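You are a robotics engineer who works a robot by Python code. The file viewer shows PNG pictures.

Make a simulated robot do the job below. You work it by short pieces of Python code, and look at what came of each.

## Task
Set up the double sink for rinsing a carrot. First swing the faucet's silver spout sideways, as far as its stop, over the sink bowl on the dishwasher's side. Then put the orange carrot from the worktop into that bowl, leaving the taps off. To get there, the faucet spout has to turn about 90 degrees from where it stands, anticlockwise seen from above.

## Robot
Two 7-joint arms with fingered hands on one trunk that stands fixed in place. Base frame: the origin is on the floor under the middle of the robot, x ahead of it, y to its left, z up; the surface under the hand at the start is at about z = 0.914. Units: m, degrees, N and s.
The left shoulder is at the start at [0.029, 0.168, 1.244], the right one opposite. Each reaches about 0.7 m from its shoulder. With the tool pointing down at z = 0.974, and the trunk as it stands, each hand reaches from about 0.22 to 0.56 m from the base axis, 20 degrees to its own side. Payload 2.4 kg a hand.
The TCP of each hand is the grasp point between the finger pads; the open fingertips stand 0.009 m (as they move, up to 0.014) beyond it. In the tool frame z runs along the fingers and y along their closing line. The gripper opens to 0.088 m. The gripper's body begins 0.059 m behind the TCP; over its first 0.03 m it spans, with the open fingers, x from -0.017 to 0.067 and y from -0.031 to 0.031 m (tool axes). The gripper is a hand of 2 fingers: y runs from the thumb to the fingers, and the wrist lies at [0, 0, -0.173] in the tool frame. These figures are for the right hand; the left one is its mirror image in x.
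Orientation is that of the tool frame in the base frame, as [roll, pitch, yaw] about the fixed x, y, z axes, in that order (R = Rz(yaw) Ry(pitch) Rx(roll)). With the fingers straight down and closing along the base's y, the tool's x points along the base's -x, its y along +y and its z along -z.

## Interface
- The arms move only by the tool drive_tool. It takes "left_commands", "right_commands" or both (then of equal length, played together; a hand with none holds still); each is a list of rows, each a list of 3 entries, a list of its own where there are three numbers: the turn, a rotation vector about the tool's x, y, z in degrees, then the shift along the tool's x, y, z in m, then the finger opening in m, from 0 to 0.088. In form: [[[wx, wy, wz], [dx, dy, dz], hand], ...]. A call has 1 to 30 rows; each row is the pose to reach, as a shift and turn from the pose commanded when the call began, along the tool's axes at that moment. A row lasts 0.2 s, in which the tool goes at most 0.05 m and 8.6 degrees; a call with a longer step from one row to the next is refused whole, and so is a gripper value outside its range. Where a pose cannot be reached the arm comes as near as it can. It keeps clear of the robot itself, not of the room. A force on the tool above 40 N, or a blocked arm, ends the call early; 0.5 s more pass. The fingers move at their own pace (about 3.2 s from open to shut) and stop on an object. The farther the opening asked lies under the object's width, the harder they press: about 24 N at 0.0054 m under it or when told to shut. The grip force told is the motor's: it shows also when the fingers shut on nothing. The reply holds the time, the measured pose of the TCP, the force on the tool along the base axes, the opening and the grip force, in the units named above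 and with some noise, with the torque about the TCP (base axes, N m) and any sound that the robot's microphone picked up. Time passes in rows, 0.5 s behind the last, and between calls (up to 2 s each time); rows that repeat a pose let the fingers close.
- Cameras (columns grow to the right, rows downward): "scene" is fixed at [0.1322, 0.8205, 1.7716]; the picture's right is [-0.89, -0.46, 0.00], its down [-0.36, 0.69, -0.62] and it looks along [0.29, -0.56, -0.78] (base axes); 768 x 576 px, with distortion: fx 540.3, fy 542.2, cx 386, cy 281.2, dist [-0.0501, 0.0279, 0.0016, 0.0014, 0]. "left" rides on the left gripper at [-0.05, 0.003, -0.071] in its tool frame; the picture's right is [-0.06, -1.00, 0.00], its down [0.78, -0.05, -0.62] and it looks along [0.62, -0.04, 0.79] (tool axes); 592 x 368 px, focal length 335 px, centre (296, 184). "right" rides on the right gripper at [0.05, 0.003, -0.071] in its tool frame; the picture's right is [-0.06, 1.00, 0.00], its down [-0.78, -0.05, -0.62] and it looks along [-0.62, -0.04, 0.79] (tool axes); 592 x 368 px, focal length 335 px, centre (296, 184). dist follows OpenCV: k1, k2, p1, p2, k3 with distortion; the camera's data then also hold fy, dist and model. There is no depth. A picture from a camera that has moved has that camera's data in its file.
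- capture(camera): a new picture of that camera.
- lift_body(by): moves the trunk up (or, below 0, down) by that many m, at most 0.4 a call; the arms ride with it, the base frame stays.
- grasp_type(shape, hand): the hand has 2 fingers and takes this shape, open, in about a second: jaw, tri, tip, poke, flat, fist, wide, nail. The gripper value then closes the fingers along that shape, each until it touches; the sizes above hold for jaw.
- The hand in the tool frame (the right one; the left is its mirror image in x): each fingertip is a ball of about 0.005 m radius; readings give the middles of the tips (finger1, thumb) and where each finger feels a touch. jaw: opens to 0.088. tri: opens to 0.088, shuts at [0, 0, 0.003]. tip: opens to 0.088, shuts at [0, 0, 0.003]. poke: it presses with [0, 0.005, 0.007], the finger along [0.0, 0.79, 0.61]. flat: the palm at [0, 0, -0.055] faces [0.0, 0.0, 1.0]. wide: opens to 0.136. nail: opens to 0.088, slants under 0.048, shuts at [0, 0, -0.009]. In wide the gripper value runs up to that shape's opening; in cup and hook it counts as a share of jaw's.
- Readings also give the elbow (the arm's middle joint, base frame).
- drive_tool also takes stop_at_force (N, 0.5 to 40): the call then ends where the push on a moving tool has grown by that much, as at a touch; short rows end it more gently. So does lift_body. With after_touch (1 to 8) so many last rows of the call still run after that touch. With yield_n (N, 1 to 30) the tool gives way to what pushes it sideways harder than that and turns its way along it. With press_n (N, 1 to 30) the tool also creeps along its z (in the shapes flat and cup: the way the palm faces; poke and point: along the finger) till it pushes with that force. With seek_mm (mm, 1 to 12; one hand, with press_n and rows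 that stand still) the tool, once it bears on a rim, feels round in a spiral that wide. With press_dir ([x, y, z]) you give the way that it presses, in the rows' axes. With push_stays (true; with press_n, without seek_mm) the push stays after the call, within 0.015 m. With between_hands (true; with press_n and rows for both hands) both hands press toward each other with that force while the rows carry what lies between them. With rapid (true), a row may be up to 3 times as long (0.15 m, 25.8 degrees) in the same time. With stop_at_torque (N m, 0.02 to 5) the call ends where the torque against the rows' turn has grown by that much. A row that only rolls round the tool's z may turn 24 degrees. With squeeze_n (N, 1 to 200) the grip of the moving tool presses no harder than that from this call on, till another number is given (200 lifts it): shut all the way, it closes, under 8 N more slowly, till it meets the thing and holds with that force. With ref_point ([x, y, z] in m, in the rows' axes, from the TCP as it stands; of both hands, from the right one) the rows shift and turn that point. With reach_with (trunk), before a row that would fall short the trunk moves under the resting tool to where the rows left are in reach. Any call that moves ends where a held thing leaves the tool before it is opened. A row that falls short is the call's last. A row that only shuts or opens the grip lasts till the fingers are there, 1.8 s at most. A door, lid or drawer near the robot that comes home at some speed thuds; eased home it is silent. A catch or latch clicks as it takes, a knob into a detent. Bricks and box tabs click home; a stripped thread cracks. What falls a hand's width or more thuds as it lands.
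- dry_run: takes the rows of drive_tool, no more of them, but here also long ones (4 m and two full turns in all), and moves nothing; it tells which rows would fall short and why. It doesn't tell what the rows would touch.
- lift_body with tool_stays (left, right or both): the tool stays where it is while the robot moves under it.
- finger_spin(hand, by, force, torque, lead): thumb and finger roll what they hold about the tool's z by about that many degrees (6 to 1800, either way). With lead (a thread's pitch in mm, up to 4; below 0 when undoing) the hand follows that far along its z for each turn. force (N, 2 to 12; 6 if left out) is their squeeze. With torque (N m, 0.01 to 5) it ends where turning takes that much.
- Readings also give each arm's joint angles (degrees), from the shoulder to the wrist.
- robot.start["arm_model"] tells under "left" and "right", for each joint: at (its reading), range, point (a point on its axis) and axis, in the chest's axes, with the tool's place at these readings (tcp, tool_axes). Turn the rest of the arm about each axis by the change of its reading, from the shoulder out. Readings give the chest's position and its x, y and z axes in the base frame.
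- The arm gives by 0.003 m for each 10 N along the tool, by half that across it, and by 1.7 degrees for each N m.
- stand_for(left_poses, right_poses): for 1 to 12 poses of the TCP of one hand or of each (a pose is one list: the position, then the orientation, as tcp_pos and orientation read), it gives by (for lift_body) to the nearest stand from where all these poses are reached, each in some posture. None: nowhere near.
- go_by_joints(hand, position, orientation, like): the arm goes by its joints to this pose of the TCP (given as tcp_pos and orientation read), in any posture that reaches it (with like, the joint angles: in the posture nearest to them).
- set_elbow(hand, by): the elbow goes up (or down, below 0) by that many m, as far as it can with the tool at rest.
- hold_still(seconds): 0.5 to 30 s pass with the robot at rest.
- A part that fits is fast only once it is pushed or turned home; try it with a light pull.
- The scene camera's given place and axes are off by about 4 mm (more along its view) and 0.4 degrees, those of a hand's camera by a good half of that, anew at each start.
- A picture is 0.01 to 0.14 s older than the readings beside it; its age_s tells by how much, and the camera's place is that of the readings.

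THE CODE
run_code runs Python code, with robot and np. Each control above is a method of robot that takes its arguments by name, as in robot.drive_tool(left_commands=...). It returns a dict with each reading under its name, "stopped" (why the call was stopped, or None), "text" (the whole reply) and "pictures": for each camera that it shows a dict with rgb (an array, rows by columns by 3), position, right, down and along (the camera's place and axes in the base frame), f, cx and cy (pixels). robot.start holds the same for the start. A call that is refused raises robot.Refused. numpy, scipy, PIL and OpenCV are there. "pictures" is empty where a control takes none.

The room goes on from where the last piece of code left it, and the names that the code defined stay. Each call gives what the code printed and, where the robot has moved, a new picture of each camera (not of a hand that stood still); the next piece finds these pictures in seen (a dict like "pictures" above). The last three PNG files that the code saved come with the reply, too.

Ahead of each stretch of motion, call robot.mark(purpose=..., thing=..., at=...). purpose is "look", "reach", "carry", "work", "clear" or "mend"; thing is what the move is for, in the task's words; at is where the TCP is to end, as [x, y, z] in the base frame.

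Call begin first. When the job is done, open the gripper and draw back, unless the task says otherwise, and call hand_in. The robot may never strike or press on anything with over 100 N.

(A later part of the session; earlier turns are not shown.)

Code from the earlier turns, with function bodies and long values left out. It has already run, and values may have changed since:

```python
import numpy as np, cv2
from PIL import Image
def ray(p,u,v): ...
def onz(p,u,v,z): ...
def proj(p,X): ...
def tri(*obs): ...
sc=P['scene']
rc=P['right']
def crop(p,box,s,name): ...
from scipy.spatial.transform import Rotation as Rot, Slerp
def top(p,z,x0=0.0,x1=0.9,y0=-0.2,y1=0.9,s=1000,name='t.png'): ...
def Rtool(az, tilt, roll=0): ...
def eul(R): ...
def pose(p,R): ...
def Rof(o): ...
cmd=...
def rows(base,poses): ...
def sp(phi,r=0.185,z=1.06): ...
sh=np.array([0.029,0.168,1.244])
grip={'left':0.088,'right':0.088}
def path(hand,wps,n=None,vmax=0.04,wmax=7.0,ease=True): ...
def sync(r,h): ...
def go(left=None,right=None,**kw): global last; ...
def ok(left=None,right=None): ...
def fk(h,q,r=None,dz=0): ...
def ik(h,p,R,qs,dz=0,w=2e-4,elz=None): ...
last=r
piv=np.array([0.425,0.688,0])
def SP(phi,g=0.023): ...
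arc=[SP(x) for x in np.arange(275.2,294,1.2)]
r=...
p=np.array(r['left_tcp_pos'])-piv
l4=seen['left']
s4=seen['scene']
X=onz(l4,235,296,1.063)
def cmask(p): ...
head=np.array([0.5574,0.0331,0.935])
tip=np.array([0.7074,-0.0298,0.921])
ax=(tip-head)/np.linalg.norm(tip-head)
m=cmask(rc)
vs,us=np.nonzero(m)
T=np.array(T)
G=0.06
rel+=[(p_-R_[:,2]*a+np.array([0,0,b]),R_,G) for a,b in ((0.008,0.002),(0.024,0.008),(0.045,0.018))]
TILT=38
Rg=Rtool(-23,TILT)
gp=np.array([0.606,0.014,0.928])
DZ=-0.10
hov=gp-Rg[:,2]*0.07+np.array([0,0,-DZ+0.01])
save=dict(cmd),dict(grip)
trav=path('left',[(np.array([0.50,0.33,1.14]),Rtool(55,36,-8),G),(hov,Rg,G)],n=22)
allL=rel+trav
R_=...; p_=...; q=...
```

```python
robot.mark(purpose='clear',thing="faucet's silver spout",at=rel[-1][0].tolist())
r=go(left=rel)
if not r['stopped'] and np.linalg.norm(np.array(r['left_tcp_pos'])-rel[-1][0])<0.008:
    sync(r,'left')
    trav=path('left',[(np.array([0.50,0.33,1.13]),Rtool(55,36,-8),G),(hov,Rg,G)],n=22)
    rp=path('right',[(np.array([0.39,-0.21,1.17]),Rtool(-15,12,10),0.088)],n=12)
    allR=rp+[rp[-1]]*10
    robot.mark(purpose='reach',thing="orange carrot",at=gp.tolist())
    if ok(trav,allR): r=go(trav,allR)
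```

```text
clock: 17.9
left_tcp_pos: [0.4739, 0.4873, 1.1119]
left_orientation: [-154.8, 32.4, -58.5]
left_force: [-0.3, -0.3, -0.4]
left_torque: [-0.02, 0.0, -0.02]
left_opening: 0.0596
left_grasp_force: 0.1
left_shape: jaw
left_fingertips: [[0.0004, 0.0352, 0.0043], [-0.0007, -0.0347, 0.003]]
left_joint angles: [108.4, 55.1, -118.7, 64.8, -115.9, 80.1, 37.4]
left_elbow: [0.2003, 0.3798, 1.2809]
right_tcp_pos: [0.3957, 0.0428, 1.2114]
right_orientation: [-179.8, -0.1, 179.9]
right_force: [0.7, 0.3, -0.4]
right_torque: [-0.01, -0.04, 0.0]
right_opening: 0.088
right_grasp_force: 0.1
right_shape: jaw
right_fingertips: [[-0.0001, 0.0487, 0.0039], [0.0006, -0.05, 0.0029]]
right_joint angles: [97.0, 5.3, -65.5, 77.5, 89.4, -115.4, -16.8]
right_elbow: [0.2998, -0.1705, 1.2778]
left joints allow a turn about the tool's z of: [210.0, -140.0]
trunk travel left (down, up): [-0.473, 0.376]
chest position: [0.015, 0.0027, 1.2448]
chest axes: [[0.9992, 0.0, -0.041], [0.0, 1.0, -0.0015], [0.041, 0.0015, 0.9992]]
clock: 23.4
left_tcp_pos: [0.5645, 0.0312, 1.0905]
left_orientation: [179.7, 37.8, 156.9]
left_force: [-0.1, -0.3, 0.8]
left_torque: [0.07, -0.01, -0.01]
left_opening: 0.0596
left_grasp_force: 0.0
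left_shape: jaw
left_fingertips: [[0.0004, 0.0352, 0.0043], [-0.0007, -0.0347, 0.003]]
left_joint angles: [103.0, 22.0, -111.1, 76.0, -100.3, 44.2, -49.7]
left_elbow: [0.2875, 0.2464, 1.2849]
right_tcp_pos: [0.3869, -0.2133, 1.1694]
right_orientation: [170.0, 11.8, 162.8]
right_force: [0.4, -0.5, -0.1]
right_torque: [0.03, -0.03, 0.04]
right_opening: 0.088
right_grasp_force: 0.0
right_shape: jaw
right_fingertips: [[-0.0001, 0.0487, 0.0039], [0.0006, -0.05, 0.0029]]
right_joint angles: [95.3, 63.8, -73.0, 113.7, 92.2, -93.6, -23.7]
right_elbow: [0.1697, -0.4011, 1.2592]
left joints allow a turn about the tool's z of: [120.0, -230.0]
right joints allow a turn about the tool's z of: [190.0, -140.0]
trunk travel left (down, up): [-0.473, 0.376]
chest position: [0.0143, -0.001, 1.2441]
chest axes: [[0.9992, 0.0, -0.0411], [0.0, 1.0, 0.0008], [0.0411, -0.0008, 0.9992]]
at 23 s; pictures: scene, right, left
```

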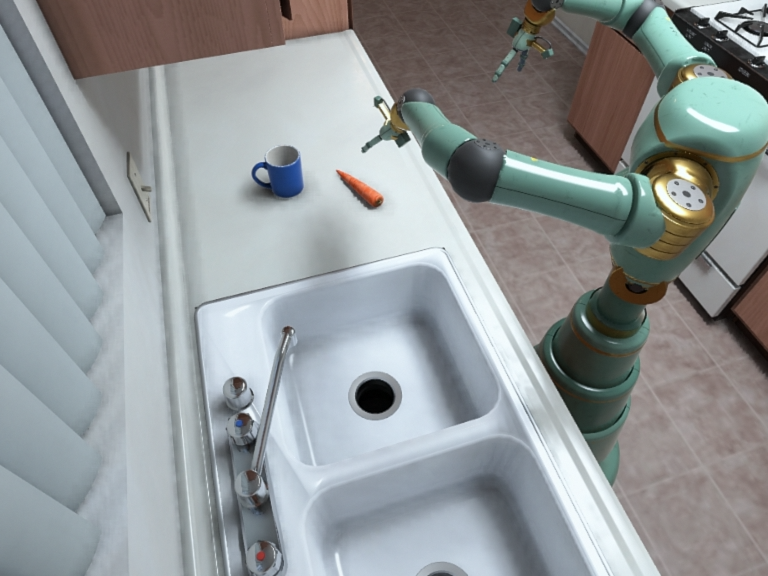

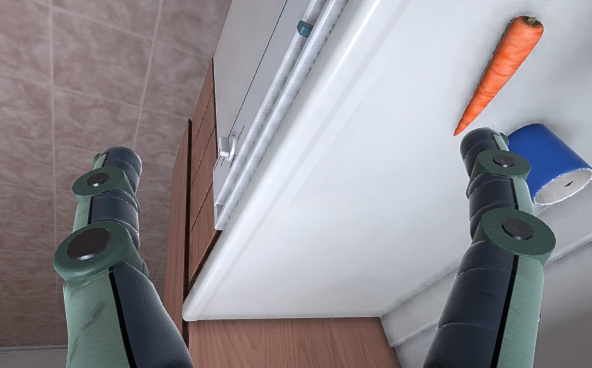

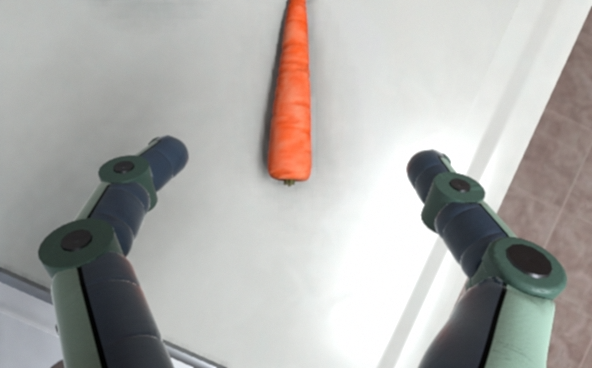

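```python
l5=seen['left'];r5=seen['right'];s5=seen['scene']
H=tri((l5,289,184),(rc,298,146),(r5,532,21));Tp=tri((rc,262.5,227.5),(r5,455,135));print(H,Tp)
m=cmask(l5);pts_=[]
for v in range(0,180,6):
    us=np.nonzero(m[v])[0]
    z=0.92+0.011*v/180
    A=onz(l5,us.min()-.5,v,z);B=onz(l5,us.max()+.5,v,z);pts_.append(np.r_[(A+B)/2,np.linalg.norm(A-B)])
pts_=np.array(pts_);print(pts_[::3])
w=pts_[:,3]**2*np.linalg.norm(np.gradient(pts_[:,:3],axis=0),axis=1);com=(pts_[:,:3]*w[:,None]).sum(0)/w.sum();print('com',com)
dv=pts_[0]-pts_[-2];print(np.degrees(np.arctan2(dv[1],dv[0])))
r=robot.lift_body(by=DZ);last=r;print(r['text']);sync(r,'left');sync(r,'right')
```

```text
(array([0.5596, 0.0323, 0.935 ]), [0.0016, 0.0007, 0.002]) (array([ 0.7155, -0.0314,  0.9162]), [0.0, 0.0])
[[ 0.689  -0.0212  0.92    0.0123]
 [ 0.6757 -0.0159  0.9211  0.0161]
 [ 0.6626 -0.0102  0.9222  0.0191]
 [ 0.6496 -0.0046  0.9233  0.0205]
 [ 0.6366  0.0006  0.9244  0.0227]
 [ 0.6238  0.0061  0.9255  0.0256]
 [ 0.6112  0.0119  0.9266  0.0278]
 [ 0.5985  0.017   0.9277  0.0299]
 [ 0.586   0.0223  0.9288  0.0313]
 [ 0.5735  0.0273  0.9299  0.0319]]
com [0.6108 0.0116 0.9267]
-22.68337266791323
clock: 25.2
left_tcp_pos: [0.565, 0.0316, 0.9932]
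left_orientation: [179.7, 37.8, 156.9]
left_force: [-0.6, -0.2, -0.6]
left_torque: [0.0, 0.01, -0.05]
left_opening: 0.0596
left_grasp_force: 0.0
left_shape: jaw
left_fingertips: [[0.0004, 0.0352, 0.0043], [-0.0007, -0.0347, 0.003]]
left_joint angles: [93.4, 25.7, -91.3, 80.0, -113.3, 56.8, -51.5]
left_elbow: [0.2944, 0.2604, 1.1365]
right_tcp_pos: [0.3875, -0.2124, 1.0703]
right_orientation: [169.9, 11.9, 162.8]
right_force: [0.2, 0.3, 0.2]
right_torque: [0.03, 0.03, -0.02]
right_opening: 0.088
right_grasp_force: 0.1
right_shape: jaw
right_fingertips: [[-0.0001, 0.0487, 0.0039], [0.0006, -0.05, 0.0029]]
right_joint angles: [77.2, 59.4, -47.0, 116.1, 86.2, -105.4, -22.5]
right_elbow: [0.1922, -0.3894, 1.1156]
trunk travel left (down, up): [-0.373, 0.476]
chest position: [0.022, -0.0002, 1.1446]
chest axes: [[0.9969, 0.0, -0.0787], [0.0, 1.0, 0.0007], [0.0787, -0.0007, 0.9969]]
at 25 s; pictures: scene, right, left
```

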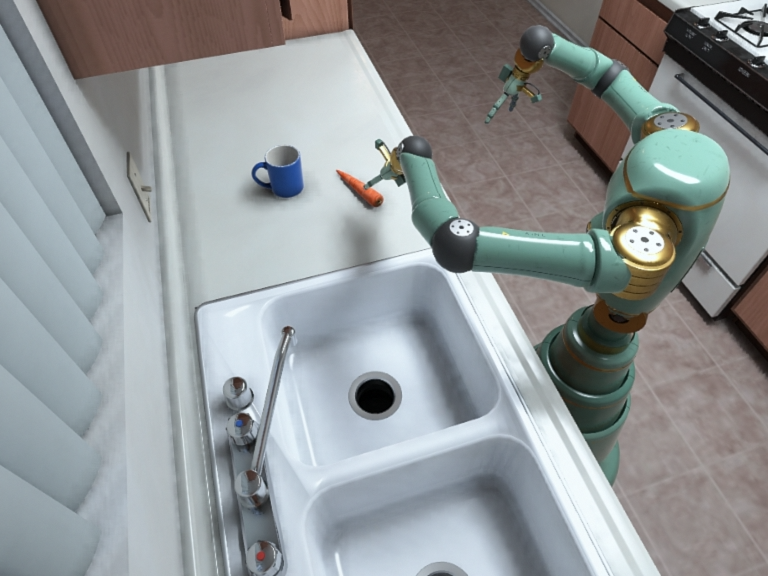

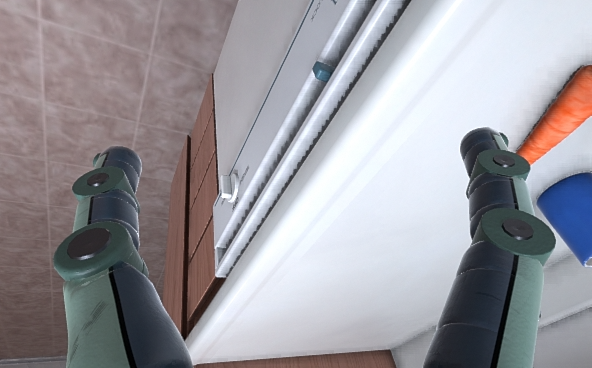

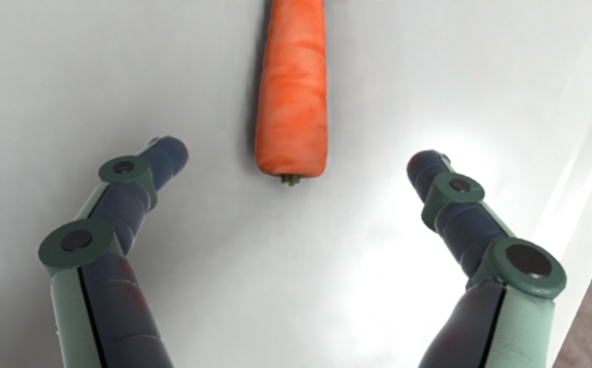

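```python
l6=seen['left'];m=cmask(l6)
for v in (20,50,80,150):
    us=np.nonzero(m[v])[0];A=onz(l6,us.min()-.5,v,0.928);B=onz(l6,us.max()+.5,v,0.928);print((A+B)/2,np.linalg.norm(A-B))
gp=np.array([0.610,0.012,0.9283])
ps=path('left',[(gp,Rg,0.046)],n=7)
if ok(ps):
    r=go(left=ps)
    if not r['stopped'] and np.linalg.norm(np.array(r['left_tcp_pos'])-gp)<0.003:
        r=go(left=[(gp,Rg,0.0)],squeeze_n=14)
```

```text
[0.6278 0.0064 0.928 ] 0.024755665567581107
[0.6155 0.0119 0.928 ] 0.027461599027819486
[0.6032 0.0173 0.928 ] 0.02926826949736649
[0.5739 0.029  0.928 ] 0.032003172737171105
clock: 26.9
left_tcp_pos: [0.6107, 0.0124, 0.9263]
left_orientation: [179.8, 37.8, 156.9]
left_force: [0.0, 0.3, -0.3]
left_torque: [-0.03, -0.02, -0.01]
left_opening: 0.0455
left_grasp_force: 0.0
left_shape: jaw
left_fingertips: [[0.0007, 0.0271, 0.0035], [0.0003, -0.0292, 0.0029]]
left_joint angles: [85.7, 12.1, -91.6, 53.4, -110.7, 46.9, -64.1]
left_elbow: [0.3064, 0.1981, 1.1046]
right_tcp_pos: [0.3887, -0.2119, 1.069]
right_orientation: [170.0, 11.8, 162.8]
right_force: [-0.3, 0.6, 0.6]
right_torque: [0.01, 0.02, -0.01]
right_opening: 0.088
right_grasp_force: 0.0
right_shape: jaw
right_fingertips: [[-0.0001, 0.0487, 0.0039], [0.0006, -0.05, 0.0029]]
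right_joint angles: [77.2, 59.4, -47.1, 116.0, 86.2, -105.4, -22.5]
right_elbow: [0.1922, -0.3894, 1.1156]
left joints allow a turn about the tool's z of: [110.0, -260.0]
trunk travel left (down, up): [-0.373, 0.476]
chest position: [0.0224, -0.0006, 1.1446]
chest axes: [[0.9969, 0.0001, -0.0791], [0.0, 1.0, 0.0011], [0.0791, -0.001, 0.9969]]
clock: 28.6
left_tcp_pos: [0.6107, 0.0129, 0.9261]
left_orientation: [179.7, 37.8, 156.9]
left_force: [0.0, 0.6, -0.5]
left_mean force: [0.06, 0.21, 0.17]
left_torque: [-0.01, 0.0, 0.02]
left_opening: 0.0216
left_grasp_force: 14.3
left_shape: jaw
left_fingertips: [[0.0009, 0.0172, 0.0035], [0.0004, -0.0149, 0.0031]]
left_touch: [[-0.0003, 0.0137, 0.0035], [0.0002, -0.0119, 0.0023]]
left_joint angles: [85.7, 12.2, -91.7, 53.5, -110.8, 46.9, -64.0]
left_elbow: [0.3064, 0.1981, 1.1046]
right_tcp_pos: [0.3887, -0.2117, 1.069]
right_orientation: [170.0, 11.8, 162.8]
right_force: [-0.8, 0.1, 0.7]
right_mean force: [0.08, -0.08, -0.15]
right_torque: [0.01, 0.0, 0.0]
right_opening: 0.088
right_grasp_force: 0.1
right_shape: jaw
right_fingertips: [[-0.0001, 0.0487, 0.0039], [0.0006, -0.05, 0.0029]]
right_joint angles: [77.2, 59.4, -47.1, 116.0, 86.2, -105.3, -22.5]
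right_elbow: [0.1922, -0.3894, 1.1156]
left joints allow a turn about the tool's z of: [110.0, -260.0]
trunk travel left (down, up): [-0.373, 0.476]
chest position: [0.0224, -0.0005, 1.1446]
chest axes: [[0.9969, 0.0001, -0.0791], [0.0, 1.0, 0.001], [0.0791, -0.001, 0.9969]]
at 29 s; pictures: scene, left
```

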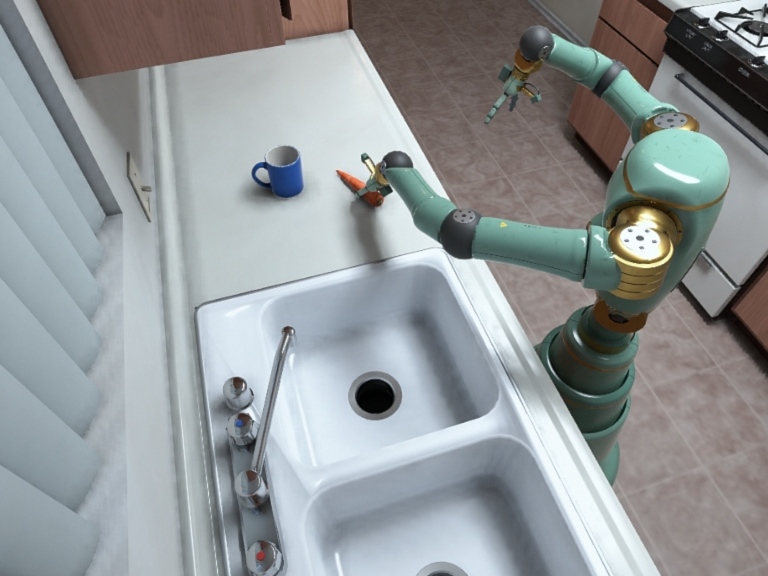

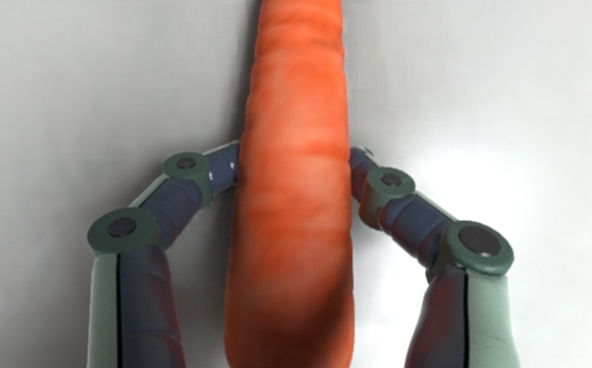

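```python
D=np.array([0.394,0.372,0]);ea=np.array([1,-1,0])/2**.5;en=np.array([1,1,0])/2**.5
def B(a,n,z): return D+a*ea+n*en+np.array([0,0,z])
def toB(p): return np.array([(p-D)@ea,(p-D)@en,p[2]])
def clear(pts):
    # least distance of the arm's centre line from the rim / worktop
    out=[]
    for A_,B_ in ((pts[1],pts[3]),(pts[3],pts[5])):
        m=9
        for t in np.linspace(0,1,30):
            a,n,z=toB(A_+(B_-A_)*t);i=max(0,min(0.175-abs(a),0.185-abs(n)));m=min(m,np.hypot(i,max(0,z-0.925)))
        out.append(round(m,3))
    return out
Rp=Rtool(35,TILT);pl=B(0.092,0.012,0.749)
ps=path('left',[(gp+np.array([-0.015,0.012,0.055]),Rtool(-21,TILT),0),(np.array([0.52,0.19,1.0]),Rtool(12,TILT),0),(pl+np.array([0.004,-0.02,0.215]),Rtool(33,TILT),0),(pl+np.array([0,0,0.15]),Rp,0)],n=22)
q=np.array(last['left_joint angles'])
dn=[(pl+np.array([0,0,z]),Rp,0) for z in (0.11,0.07,0.03,0,-0.01)]
for p_,R_,g in ps[::2]+dn:
    q,e,pts=ik('left',p_,R_,q);hd=-R_[:,0].copy();hd[2]=0;hd/=np.linalg.norm(hd)
    print(p_,q.round(0),round(e,4),pts[3],clear(pts),toB(p_+0.112*hd))
robot.mark(purpose='carry',thing="orange carrot",at=pl.tolist())
if ok(ps+dn): r=go(left=ps)
```

```text
[0.6094 0.0121 0.9313] [  86.   12.  -91.   52. -110.   47.  -66.] 0.0 [0.3055 0.1931 1.1029] [np.float64(0.178), np.float64(0.143)] [ 0.5106 -0.06    0.9313]
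[0.6046 0.0149 0.9558] [  88.   14.  -91.   57. -110.   50.  -62.] 0.0 [0.3057 0.2048 1.1162] [np.float64(0.191), np.float64(0.167)] [ 0.5047 -0.0602  0.9558]
[0.5933 0.0258 0.9843] [  92.   19.  -91.   66. -111.   54.  -56.] 0.0 [0.303  0.2258 1.1323] [np.float64(0.208), np.float64(0.196)] [ 0.4873 -0.0566  0.9843]
[0.575  0.0581 0.9922] [  93.   26.  -92.   77. -118.   60.  -41.] 0.0 [0.2941 0.2569 1.139 ] [np.float64(0.215), np.float64(0.204)] [ 0.4429 -0.0314  0.9922]
[0.5538 0.1083 0.9972] [  94.   35.  -92.   88. -122.   66.  -31.] 0.0 [0.2766 0.296  1.1432] [np.float64(0.218), np.float64(0.209)] [0.3814 0.0029 0.9972]
[0.5317 0.1628 0.9997] [  95.   44.  -92.   96. -124.   70.  -23.] 0.0 [0.2531 0.3317 1.1453] [np.float64(0.219), np.float64(0.211)] [0.3143 0.0377 0.9997]
[0.5098 0.2116 0.9983] [  95.   51.  -93.  102. -126.   74.  -17.] 0.0 [0.2291 0.3588 1.1452] [np.float64(0.219), np.float64(0.212)] [0.2497 0.0664 0.9983]
[0.485  0.2626 0.9844] [  93.   59.  -94.  107. -129.   76.  -11.] 0.0 [0.2004 0.3833 1.1402] [np.float64(0.216), np.float64(0.208)] [0.1802 0.0921 0.9844]
[0.4711 0.2973 0.9617] [  91.   63.  -95.  107. -132.   76.   -5.] 0.0 [0.1864 0.3928 1.1328] [np.float64(0.208), np.float64(0.192)] [0.1304 0.1113 0.9617]
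[0.4681 0.3114 0.9257] [  86.   63.  -97.  105. -136.   72.   -2.] 0.0 [0.1824 0.3945 1.1211] [np.float64(0.196), np.float64(0.164)] [0.116  0.1196 0.9257]
[0.4675 0.3152 0.902 ] [  84.   62.  -98.  102. -139.   69.   -0.] 0.0 [0.1842 0.3924 1.1129] [np.float64(0.188), np.float64(0.146)] [0.1118 0.1221 0.902 ]
[0.4675 0.3154 0.859 ] [  78.   60. -100.   98. -144.   64.    4.] 0.0 [0.1908 0.3849 1.0959] [np.float64(0.172), np.float64(0.116)] [0.1114 0.1223 0.859 ]
[0.4675 0.3154 0.819 ] [  73.   56. -101.   92. -148.   60.    8.] 0.0 [0.1977 0.3753 1.0782] [np.float64(0.157), np.float64(0.097)] [0.1114 0.1223 0.819 ]
[0.4675 0.3154 0.779 ] [  69.   52. -102.   85. -151.   55.   11.] 0.0 [0.2044 0.3625 1.0583] [np.float64(0.14), np.float64(0.084)] [0.1114 0.1223 0.779 ]
[0.4675 0.3154 0.749 ] [  65.   49. -103.   78. -154.   51.   13.] 0.0 [0.209  0.3503 1.0419] [np.float64(0.123), np.float64(0.074)] [0.1114 0.1223 0.749 ]
[0.4675 0.3154 0.739 ] [  64.   47. -103.   76. -154.   50.   14.] 0.0 [0.2104 0.3457 1.0361] [np.float64(0.117), np.float64(0.071)] [0.1114 0.1223 0.739 ]
clock: 34.2
left_tcp_pos: [0.4683, 0.3156, 0.8976]
left_orientation: [-179.8, 37.9, -145.1]
left_force: [0.8, 0.7, -0.2]
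left_torque: [-0.01, 0.01, -0.02]
left_opening: 0.0215
left_grasp_force: 13.9
left_shape: jaw
left_fingertips: [[0.0009, 0.0172, 0.0035], [0.0004, -0.0149, 0.0031]]
left_touch: [[0.0, 0.0139, 0.0036], [0.0002, -0.0121, 0.003]]
left_joint angles: [84.1, 62.8, -99.3, 103.6, -139.3, 69.0, 0.9]
left_elbow: [0.1816, 0.3962, 1.111]
right_tcp_pos: [0.3896, -0.211, 1.0689]
right_orientation: [170.0, 11.8, 162.8]
right_force: [0.3, 0.4, -0.2]
right_torque: [0.04, 0.01, 0.02]
right_opening: 0.088
right_grasp_force: 0.0
right_shape: jaw
right_fingertips: [[-0.0001, 0.0487, 0.0039], [0.0006, -0.05, 0.0029]]
right_joint angles: [77.4, 59.3, -47.1, 115.7, 86.2, -105.5, -22.7]
right_elbow: [0.1924, -0.3912, 1.114]
left joints allow a turn about the tool's z of: [190.0, -210.0]
trunk travel left (down, up): [-0.373, 0.476]
chest position: [0.0235, 0.0003, 1.1426]
chest axes: [[0.9969, 0.0, -0.0789], [0.0, 1.0, -0.0002], [0.0789, 0.0002, 0.9969]]
at 34 s; pictures: scene, left
```

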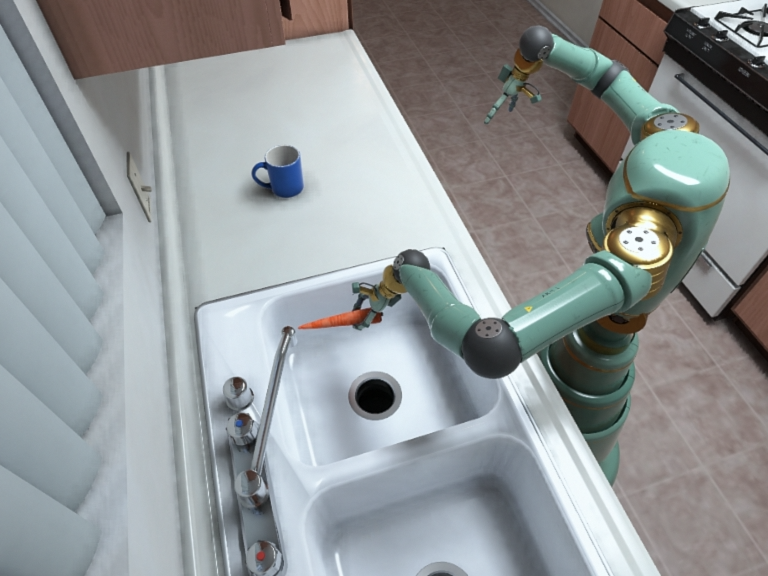

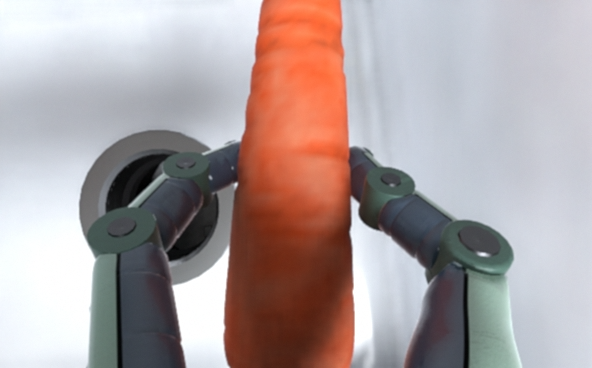

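```python
pl=B(0.092,0.008,0.747)
ps=path('left',[(pl+np.array([0,0,0.028]),Rp,0)],n=8)
dn=[(pl+np.array([0,0,z]),Rp,0) for z in np.arange(0.024,-0.0125,-0.003)]
if ok(ps+dn):
    r=go(left=ps)
    if not r['stopped'] and np.linalg.norm(r['left_force'])<3:
        r=go(left=dn,stop_at_force=2.5)
```

```text
clock: 36.2
left_tcp_pos: [0.4647, 0.3134, 0.7744]
left_orientation: [-179.9, 38.0, -145.2]
left_force: [-0.8, 0.4, -0.7]
left_torque: [0.03, -0.02, -0.02]
left_opening: 0.0215
left_grasp_force: 13.7
left_shape: jaw
left_fingertips: [[0.0009, 0.0172, 0.0035], [0.0004, -0.0149, 0.0031]]
left_touch: [[0.0003, 0.0139, 0.003], [-0.0001, -0.0119, 0.0022]]
left_joint angles: [68.9, 52.2, -103.6, 86.4, -152.5, 55.5, 13.1]
left_elbow: [0.2044, 0.3616, 1.0588]
right_tcp_pos: [0.3896, -0.2111, 1.0689]
right_orientation: [170.0, 11.8, 162.8]
right_force: [0.0, -0.4, 0.4]
right_torque: [-0.02, -0.04, 0.01]
right_opening: 0.088
right_grasp_force: 0.0
right_shape: jaw
right_fingertips: [[-0.0001, 0.0487, 0.0039], [0.0006, -0.05, 0.0029]]
right_joint angles: [77.1, 59.4, -47.1, 115.8, 86.1, -105.3, -22.7]
right_elbow: [0.1963, -0.3892, 1.115]
left joints allow a turn about the tool's z of: [210.0, -180.0]
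trunk travel left (down, up): [-0.373, 0.476]
chest position: [0.0222, 0.001, 1.1445]
chest axes: [[0.9969, 0.0, -0.0784], [0.0, 1.0, -0.0001], [0.0784, 0.0001, 0.9969]]
clock: 38.4
left_tcp_pos: [0.4667, 0.3111, 0.7533]
left_orientation: [-179.9, 37.9, -145.2]
left_force: [0.2, 0.2, -0.5]
left_torque: [-0.01, 0.05, 0.05]
left_opening: 0.0208
left_grasp_force: 14.0
left_shape: jaw
left_fingertips: [[0.0009, 0.0172, 0.0035], [-0.0003, -0.0136, 0.0032]]
left_touch: [[-0.0001, 0.0137, 0.0017], [-0.0003, -0.012, 0.0022]]
left_joint angles: [66.1, 49.7, -103.5, 82.0, -154.3, 53.2, 14.6]
left_elbow: [0.2078, 0.3571, 1.0468]
right_tcp_pos: [0.3897, -0.2111, 1.0689]
right_orientation: [170.0, 11.8, 162.8]
right_force: [0.2, 0.1, 0.1]
right_torque: [0.0, -0.02, -0.03]
right_opening: 0.088
right_grasp_force: 0.1
right_shape: jaw
right_fingertips: [[-0.0001, 0.0487, 0.0039], [0.0006, -0.05, 0.0029]]
right_joint angles: [77.1, 59.3, -47.1, 115.8, 86.1, -105.3, -22.7]
right_elbow: [0.1963, -0.3892, 1.115]
left joints allow a turn about the tool's z of: [210.0, -180.0]
trunk travel left (down, up): [-0.374, 0.476]
chest position: [0.0223, 0.0009, 1.1444]
chest axes: [[0.9969, 0.0, -0.0784], [0.0, 1.0, 0.0], [0.0784, 0.0, 0.9969]]
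stopped in row 9 (left hand): the force on the tool changed by as much as was asked; the commanded pose now lies on the row's line, as far along as the tool got
at 38 s; pictures: scene, left
```

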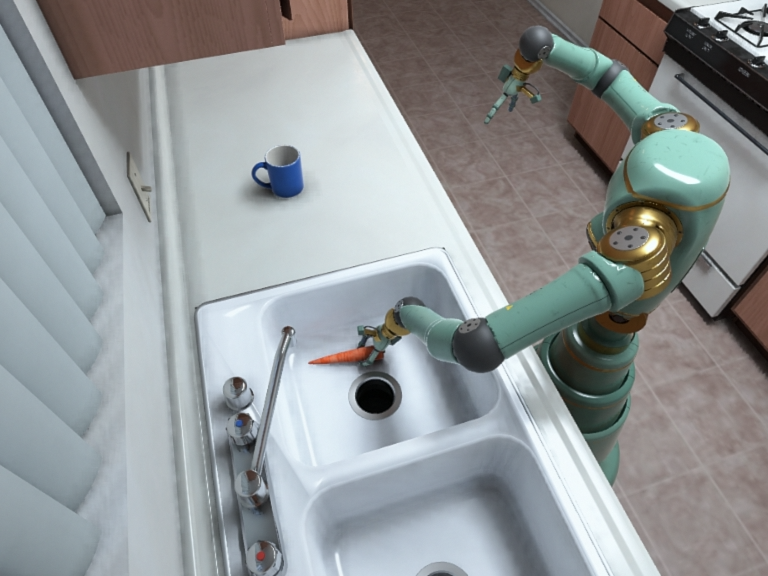

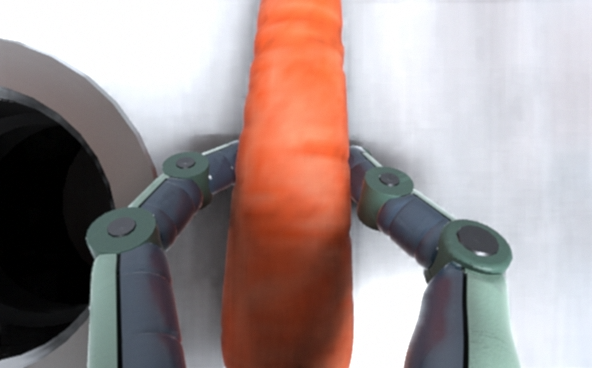

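```python
p_,R_=cmd['left'];p_=p_-[0,0,0.001]
end=np.array([0.42,0.26,1.04])
robot.mark(purpose='clear',thing="orange carrot",at=end.tolist())
r=go(left=[(p_,R_,g) for g in (0.026,0.031,0.036,0.042,0.048,0.052)])
```

```text
clock: 41.0
left_tcp_pos: [0.465, 0.314, 0.7528]
left_orientation: [-179.8, 38.0, -145.1]
left_force: [-0.5, 0.4, -0.2]
left_mean force: [-0.22, 0.22, 0.07]
left_torque: [-0.04, -0.01, -0.02]
left_opening: 0.0512
left_grasp_force: 0.2
left_shape: jaw
left_fingertips: [[-0.0004, 0.0304, 0.0025], [0.0, -0.0321, 0.0038]]
left_joint angles: [65.9, 49.7, -103.5, 81.9, -154.4, 53.0, 14.7]
left_elbow: [0.2056, 0.3571, 1.045]
right_tcp_pos: [0.3896, -0.2111, 1.0689]
right_orientation: [170.0, 11.8, 162.8]
right_force: [1.1, 0.0, 0.1]
right_mean force: [0.08, -0.01, 0.05]
right_torque: [-0.03, 0.02, 0.0]
right_opening: 0.088
right_grasp_force: 0.1
right_shape: jaw
right_fingertips: [[-0.0001, 0.0487, 0.0039], [0.0006, -0.05, 0.0029]]
right_joint angles: [77.1, 59.3, -47.1, 115.8, 86.1, -105.3, -22.7]
right_elbow: [0.1963, -0.3892, 1.115]
left joints allow a turn about the tool's z of: [210.0, -180.0]
trunk travel left (down, up): [-0.374, 0.476]
chest position: [0.0222, 0.0009, 1.1445]
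chest axes: [[0.9969, 0.0, -0.0783], [0.0, 1.0, 0.0], [0.0783, 0.0, 0.9969]]
at 41 s; pictures: scene, left
```

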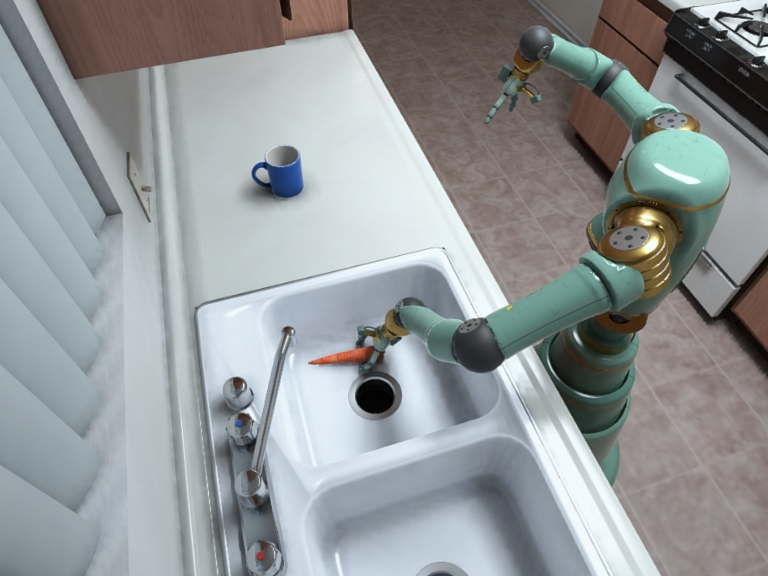

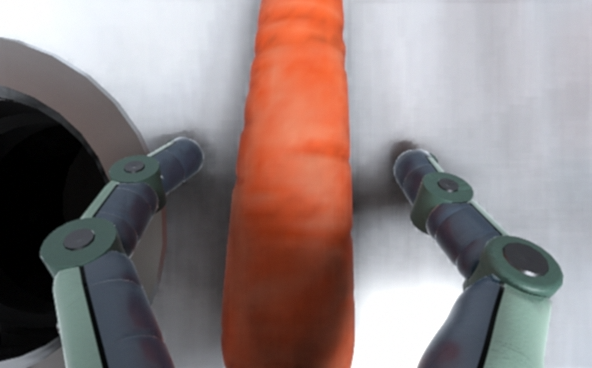

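```python
end=np.array([0.45,0.27,1.04])
robot.mark(purpose='clear',thing="orange carrot",at=end.tolist())
ps=path('left',[(cmd['left'][0]+[0,0,0.12],Rp,0.07),(end,Rtool(25,TILT),0.088)],n=13)
if ok(ps): r=go(left=ps)
sF=robot.capture(camera='scene')['pictures']['scene']
box=(200,280,440,576)
im=np.hstack([np.array(Image.fromarray(p['rgb']).crop(box).resize((480,592),Image.BICUBIC)) for p in (sc,s4,sF)])
Image.fromarray(im).save('cmp.png')
```

```text
clock: 44.1
left_tcp_pos: [0.4482, 0.2708, 1.0411]
left_orientation: [-179.9, 38.1, -154.9]
left_force: [0.0, -0.1, 0.4]
left_torque: [-0.02, -0.03, -0.02]
left_opening: 0.0878
left_grasp_force: 0.0
left_shape: jaw
left_fingertips: [[-0.0006, 0.049, 0.0029], [0.0, -0.0505, 0.0037]]
left_joint angles: [99.4, 66.2, -88.2, 117.9, -122.5, 85.6, -13.0]
left_elbow: [0.1733, 0.405, 1.1562]
right_tcp_pos: [0.3896, -0.211, 1.0689]
right_orientation: [170.0, 11.8, 162.8]
right_force: [0.3, -0.3, 0.2]
right_torque: [0.02, -0.02, 0.0]
right_opening: 0.088
right_grasp_force: 0.0
right_shape: jaw
right_fingertips: [[-0.0001, 0.0487, 0.0039], [0.0006, -0.05, 0.0029]]
right_joint angles: [77.2, 59.3, -47.1, 115.7, 86.1, -105.3, -22.7]
right_elbow: [0.1963, -0.3892, 1.115]
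left joints allow a turn about the tool's z of: [160.0, -190.0]
trunk travel left (down, up): [-0.374, 0.476]
chest position: [0.022, 0.0011, 1.1442]
chest axes: [[0.9969, 0.0, -0.0782], [0.0, 1.0, -0.0001], [0.0782, 0.0001, 0.9969]]
at 44 s; pictures: scene, left, cmp.png
```

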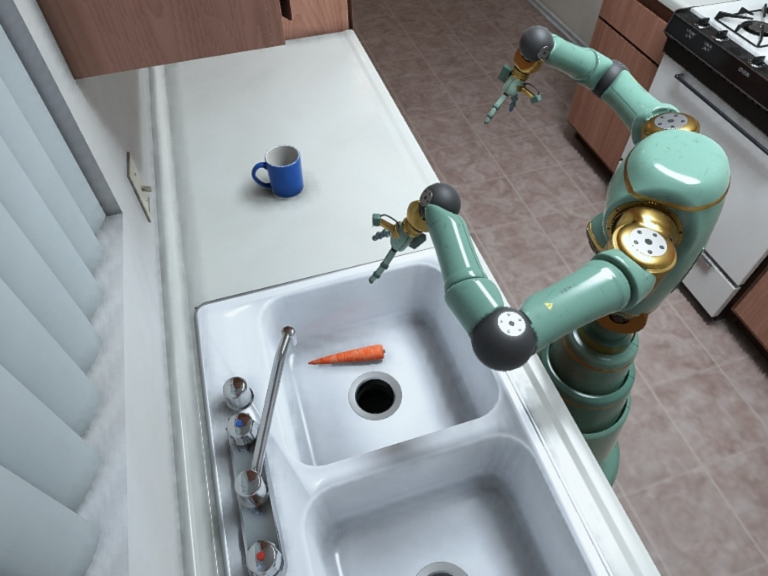

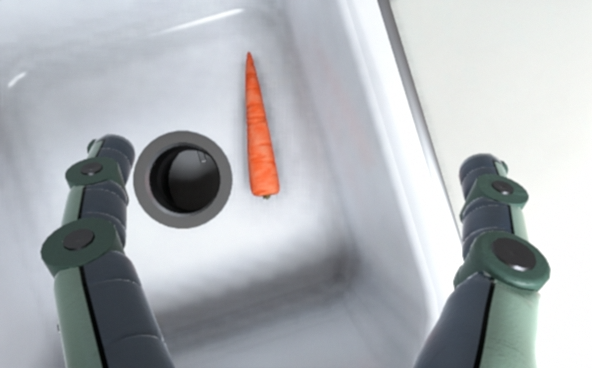

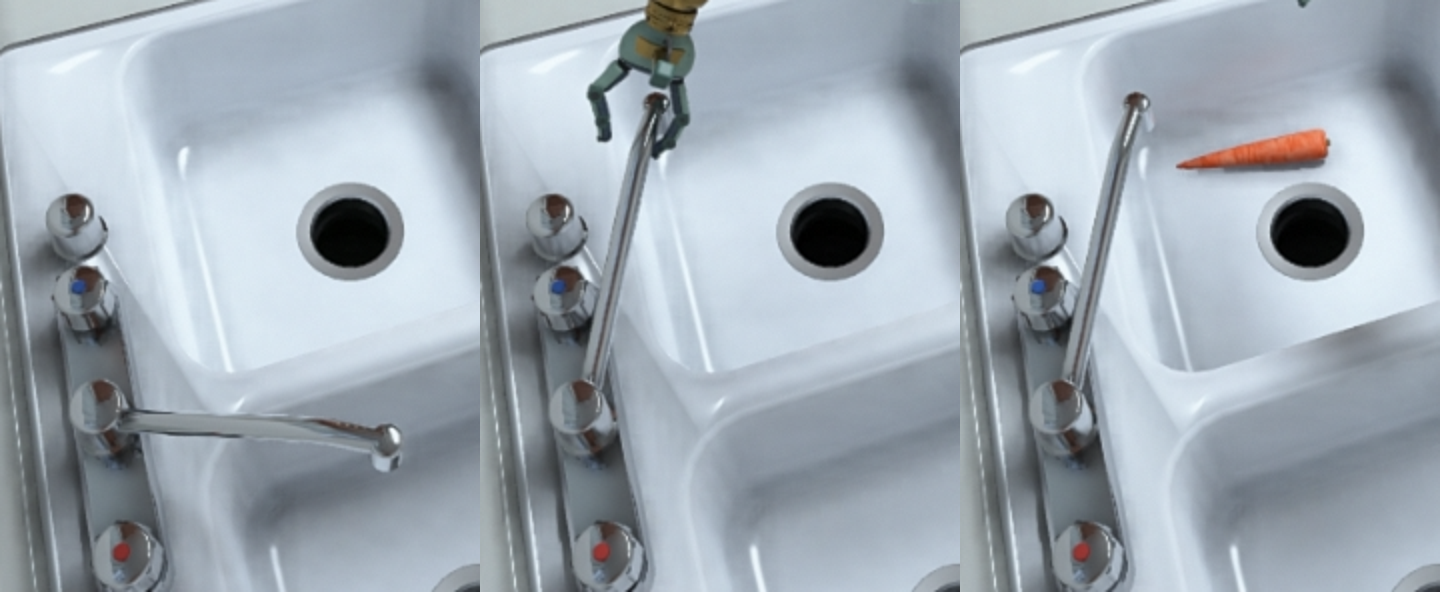

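Request:
hand_in()

```text
Handed in.
```

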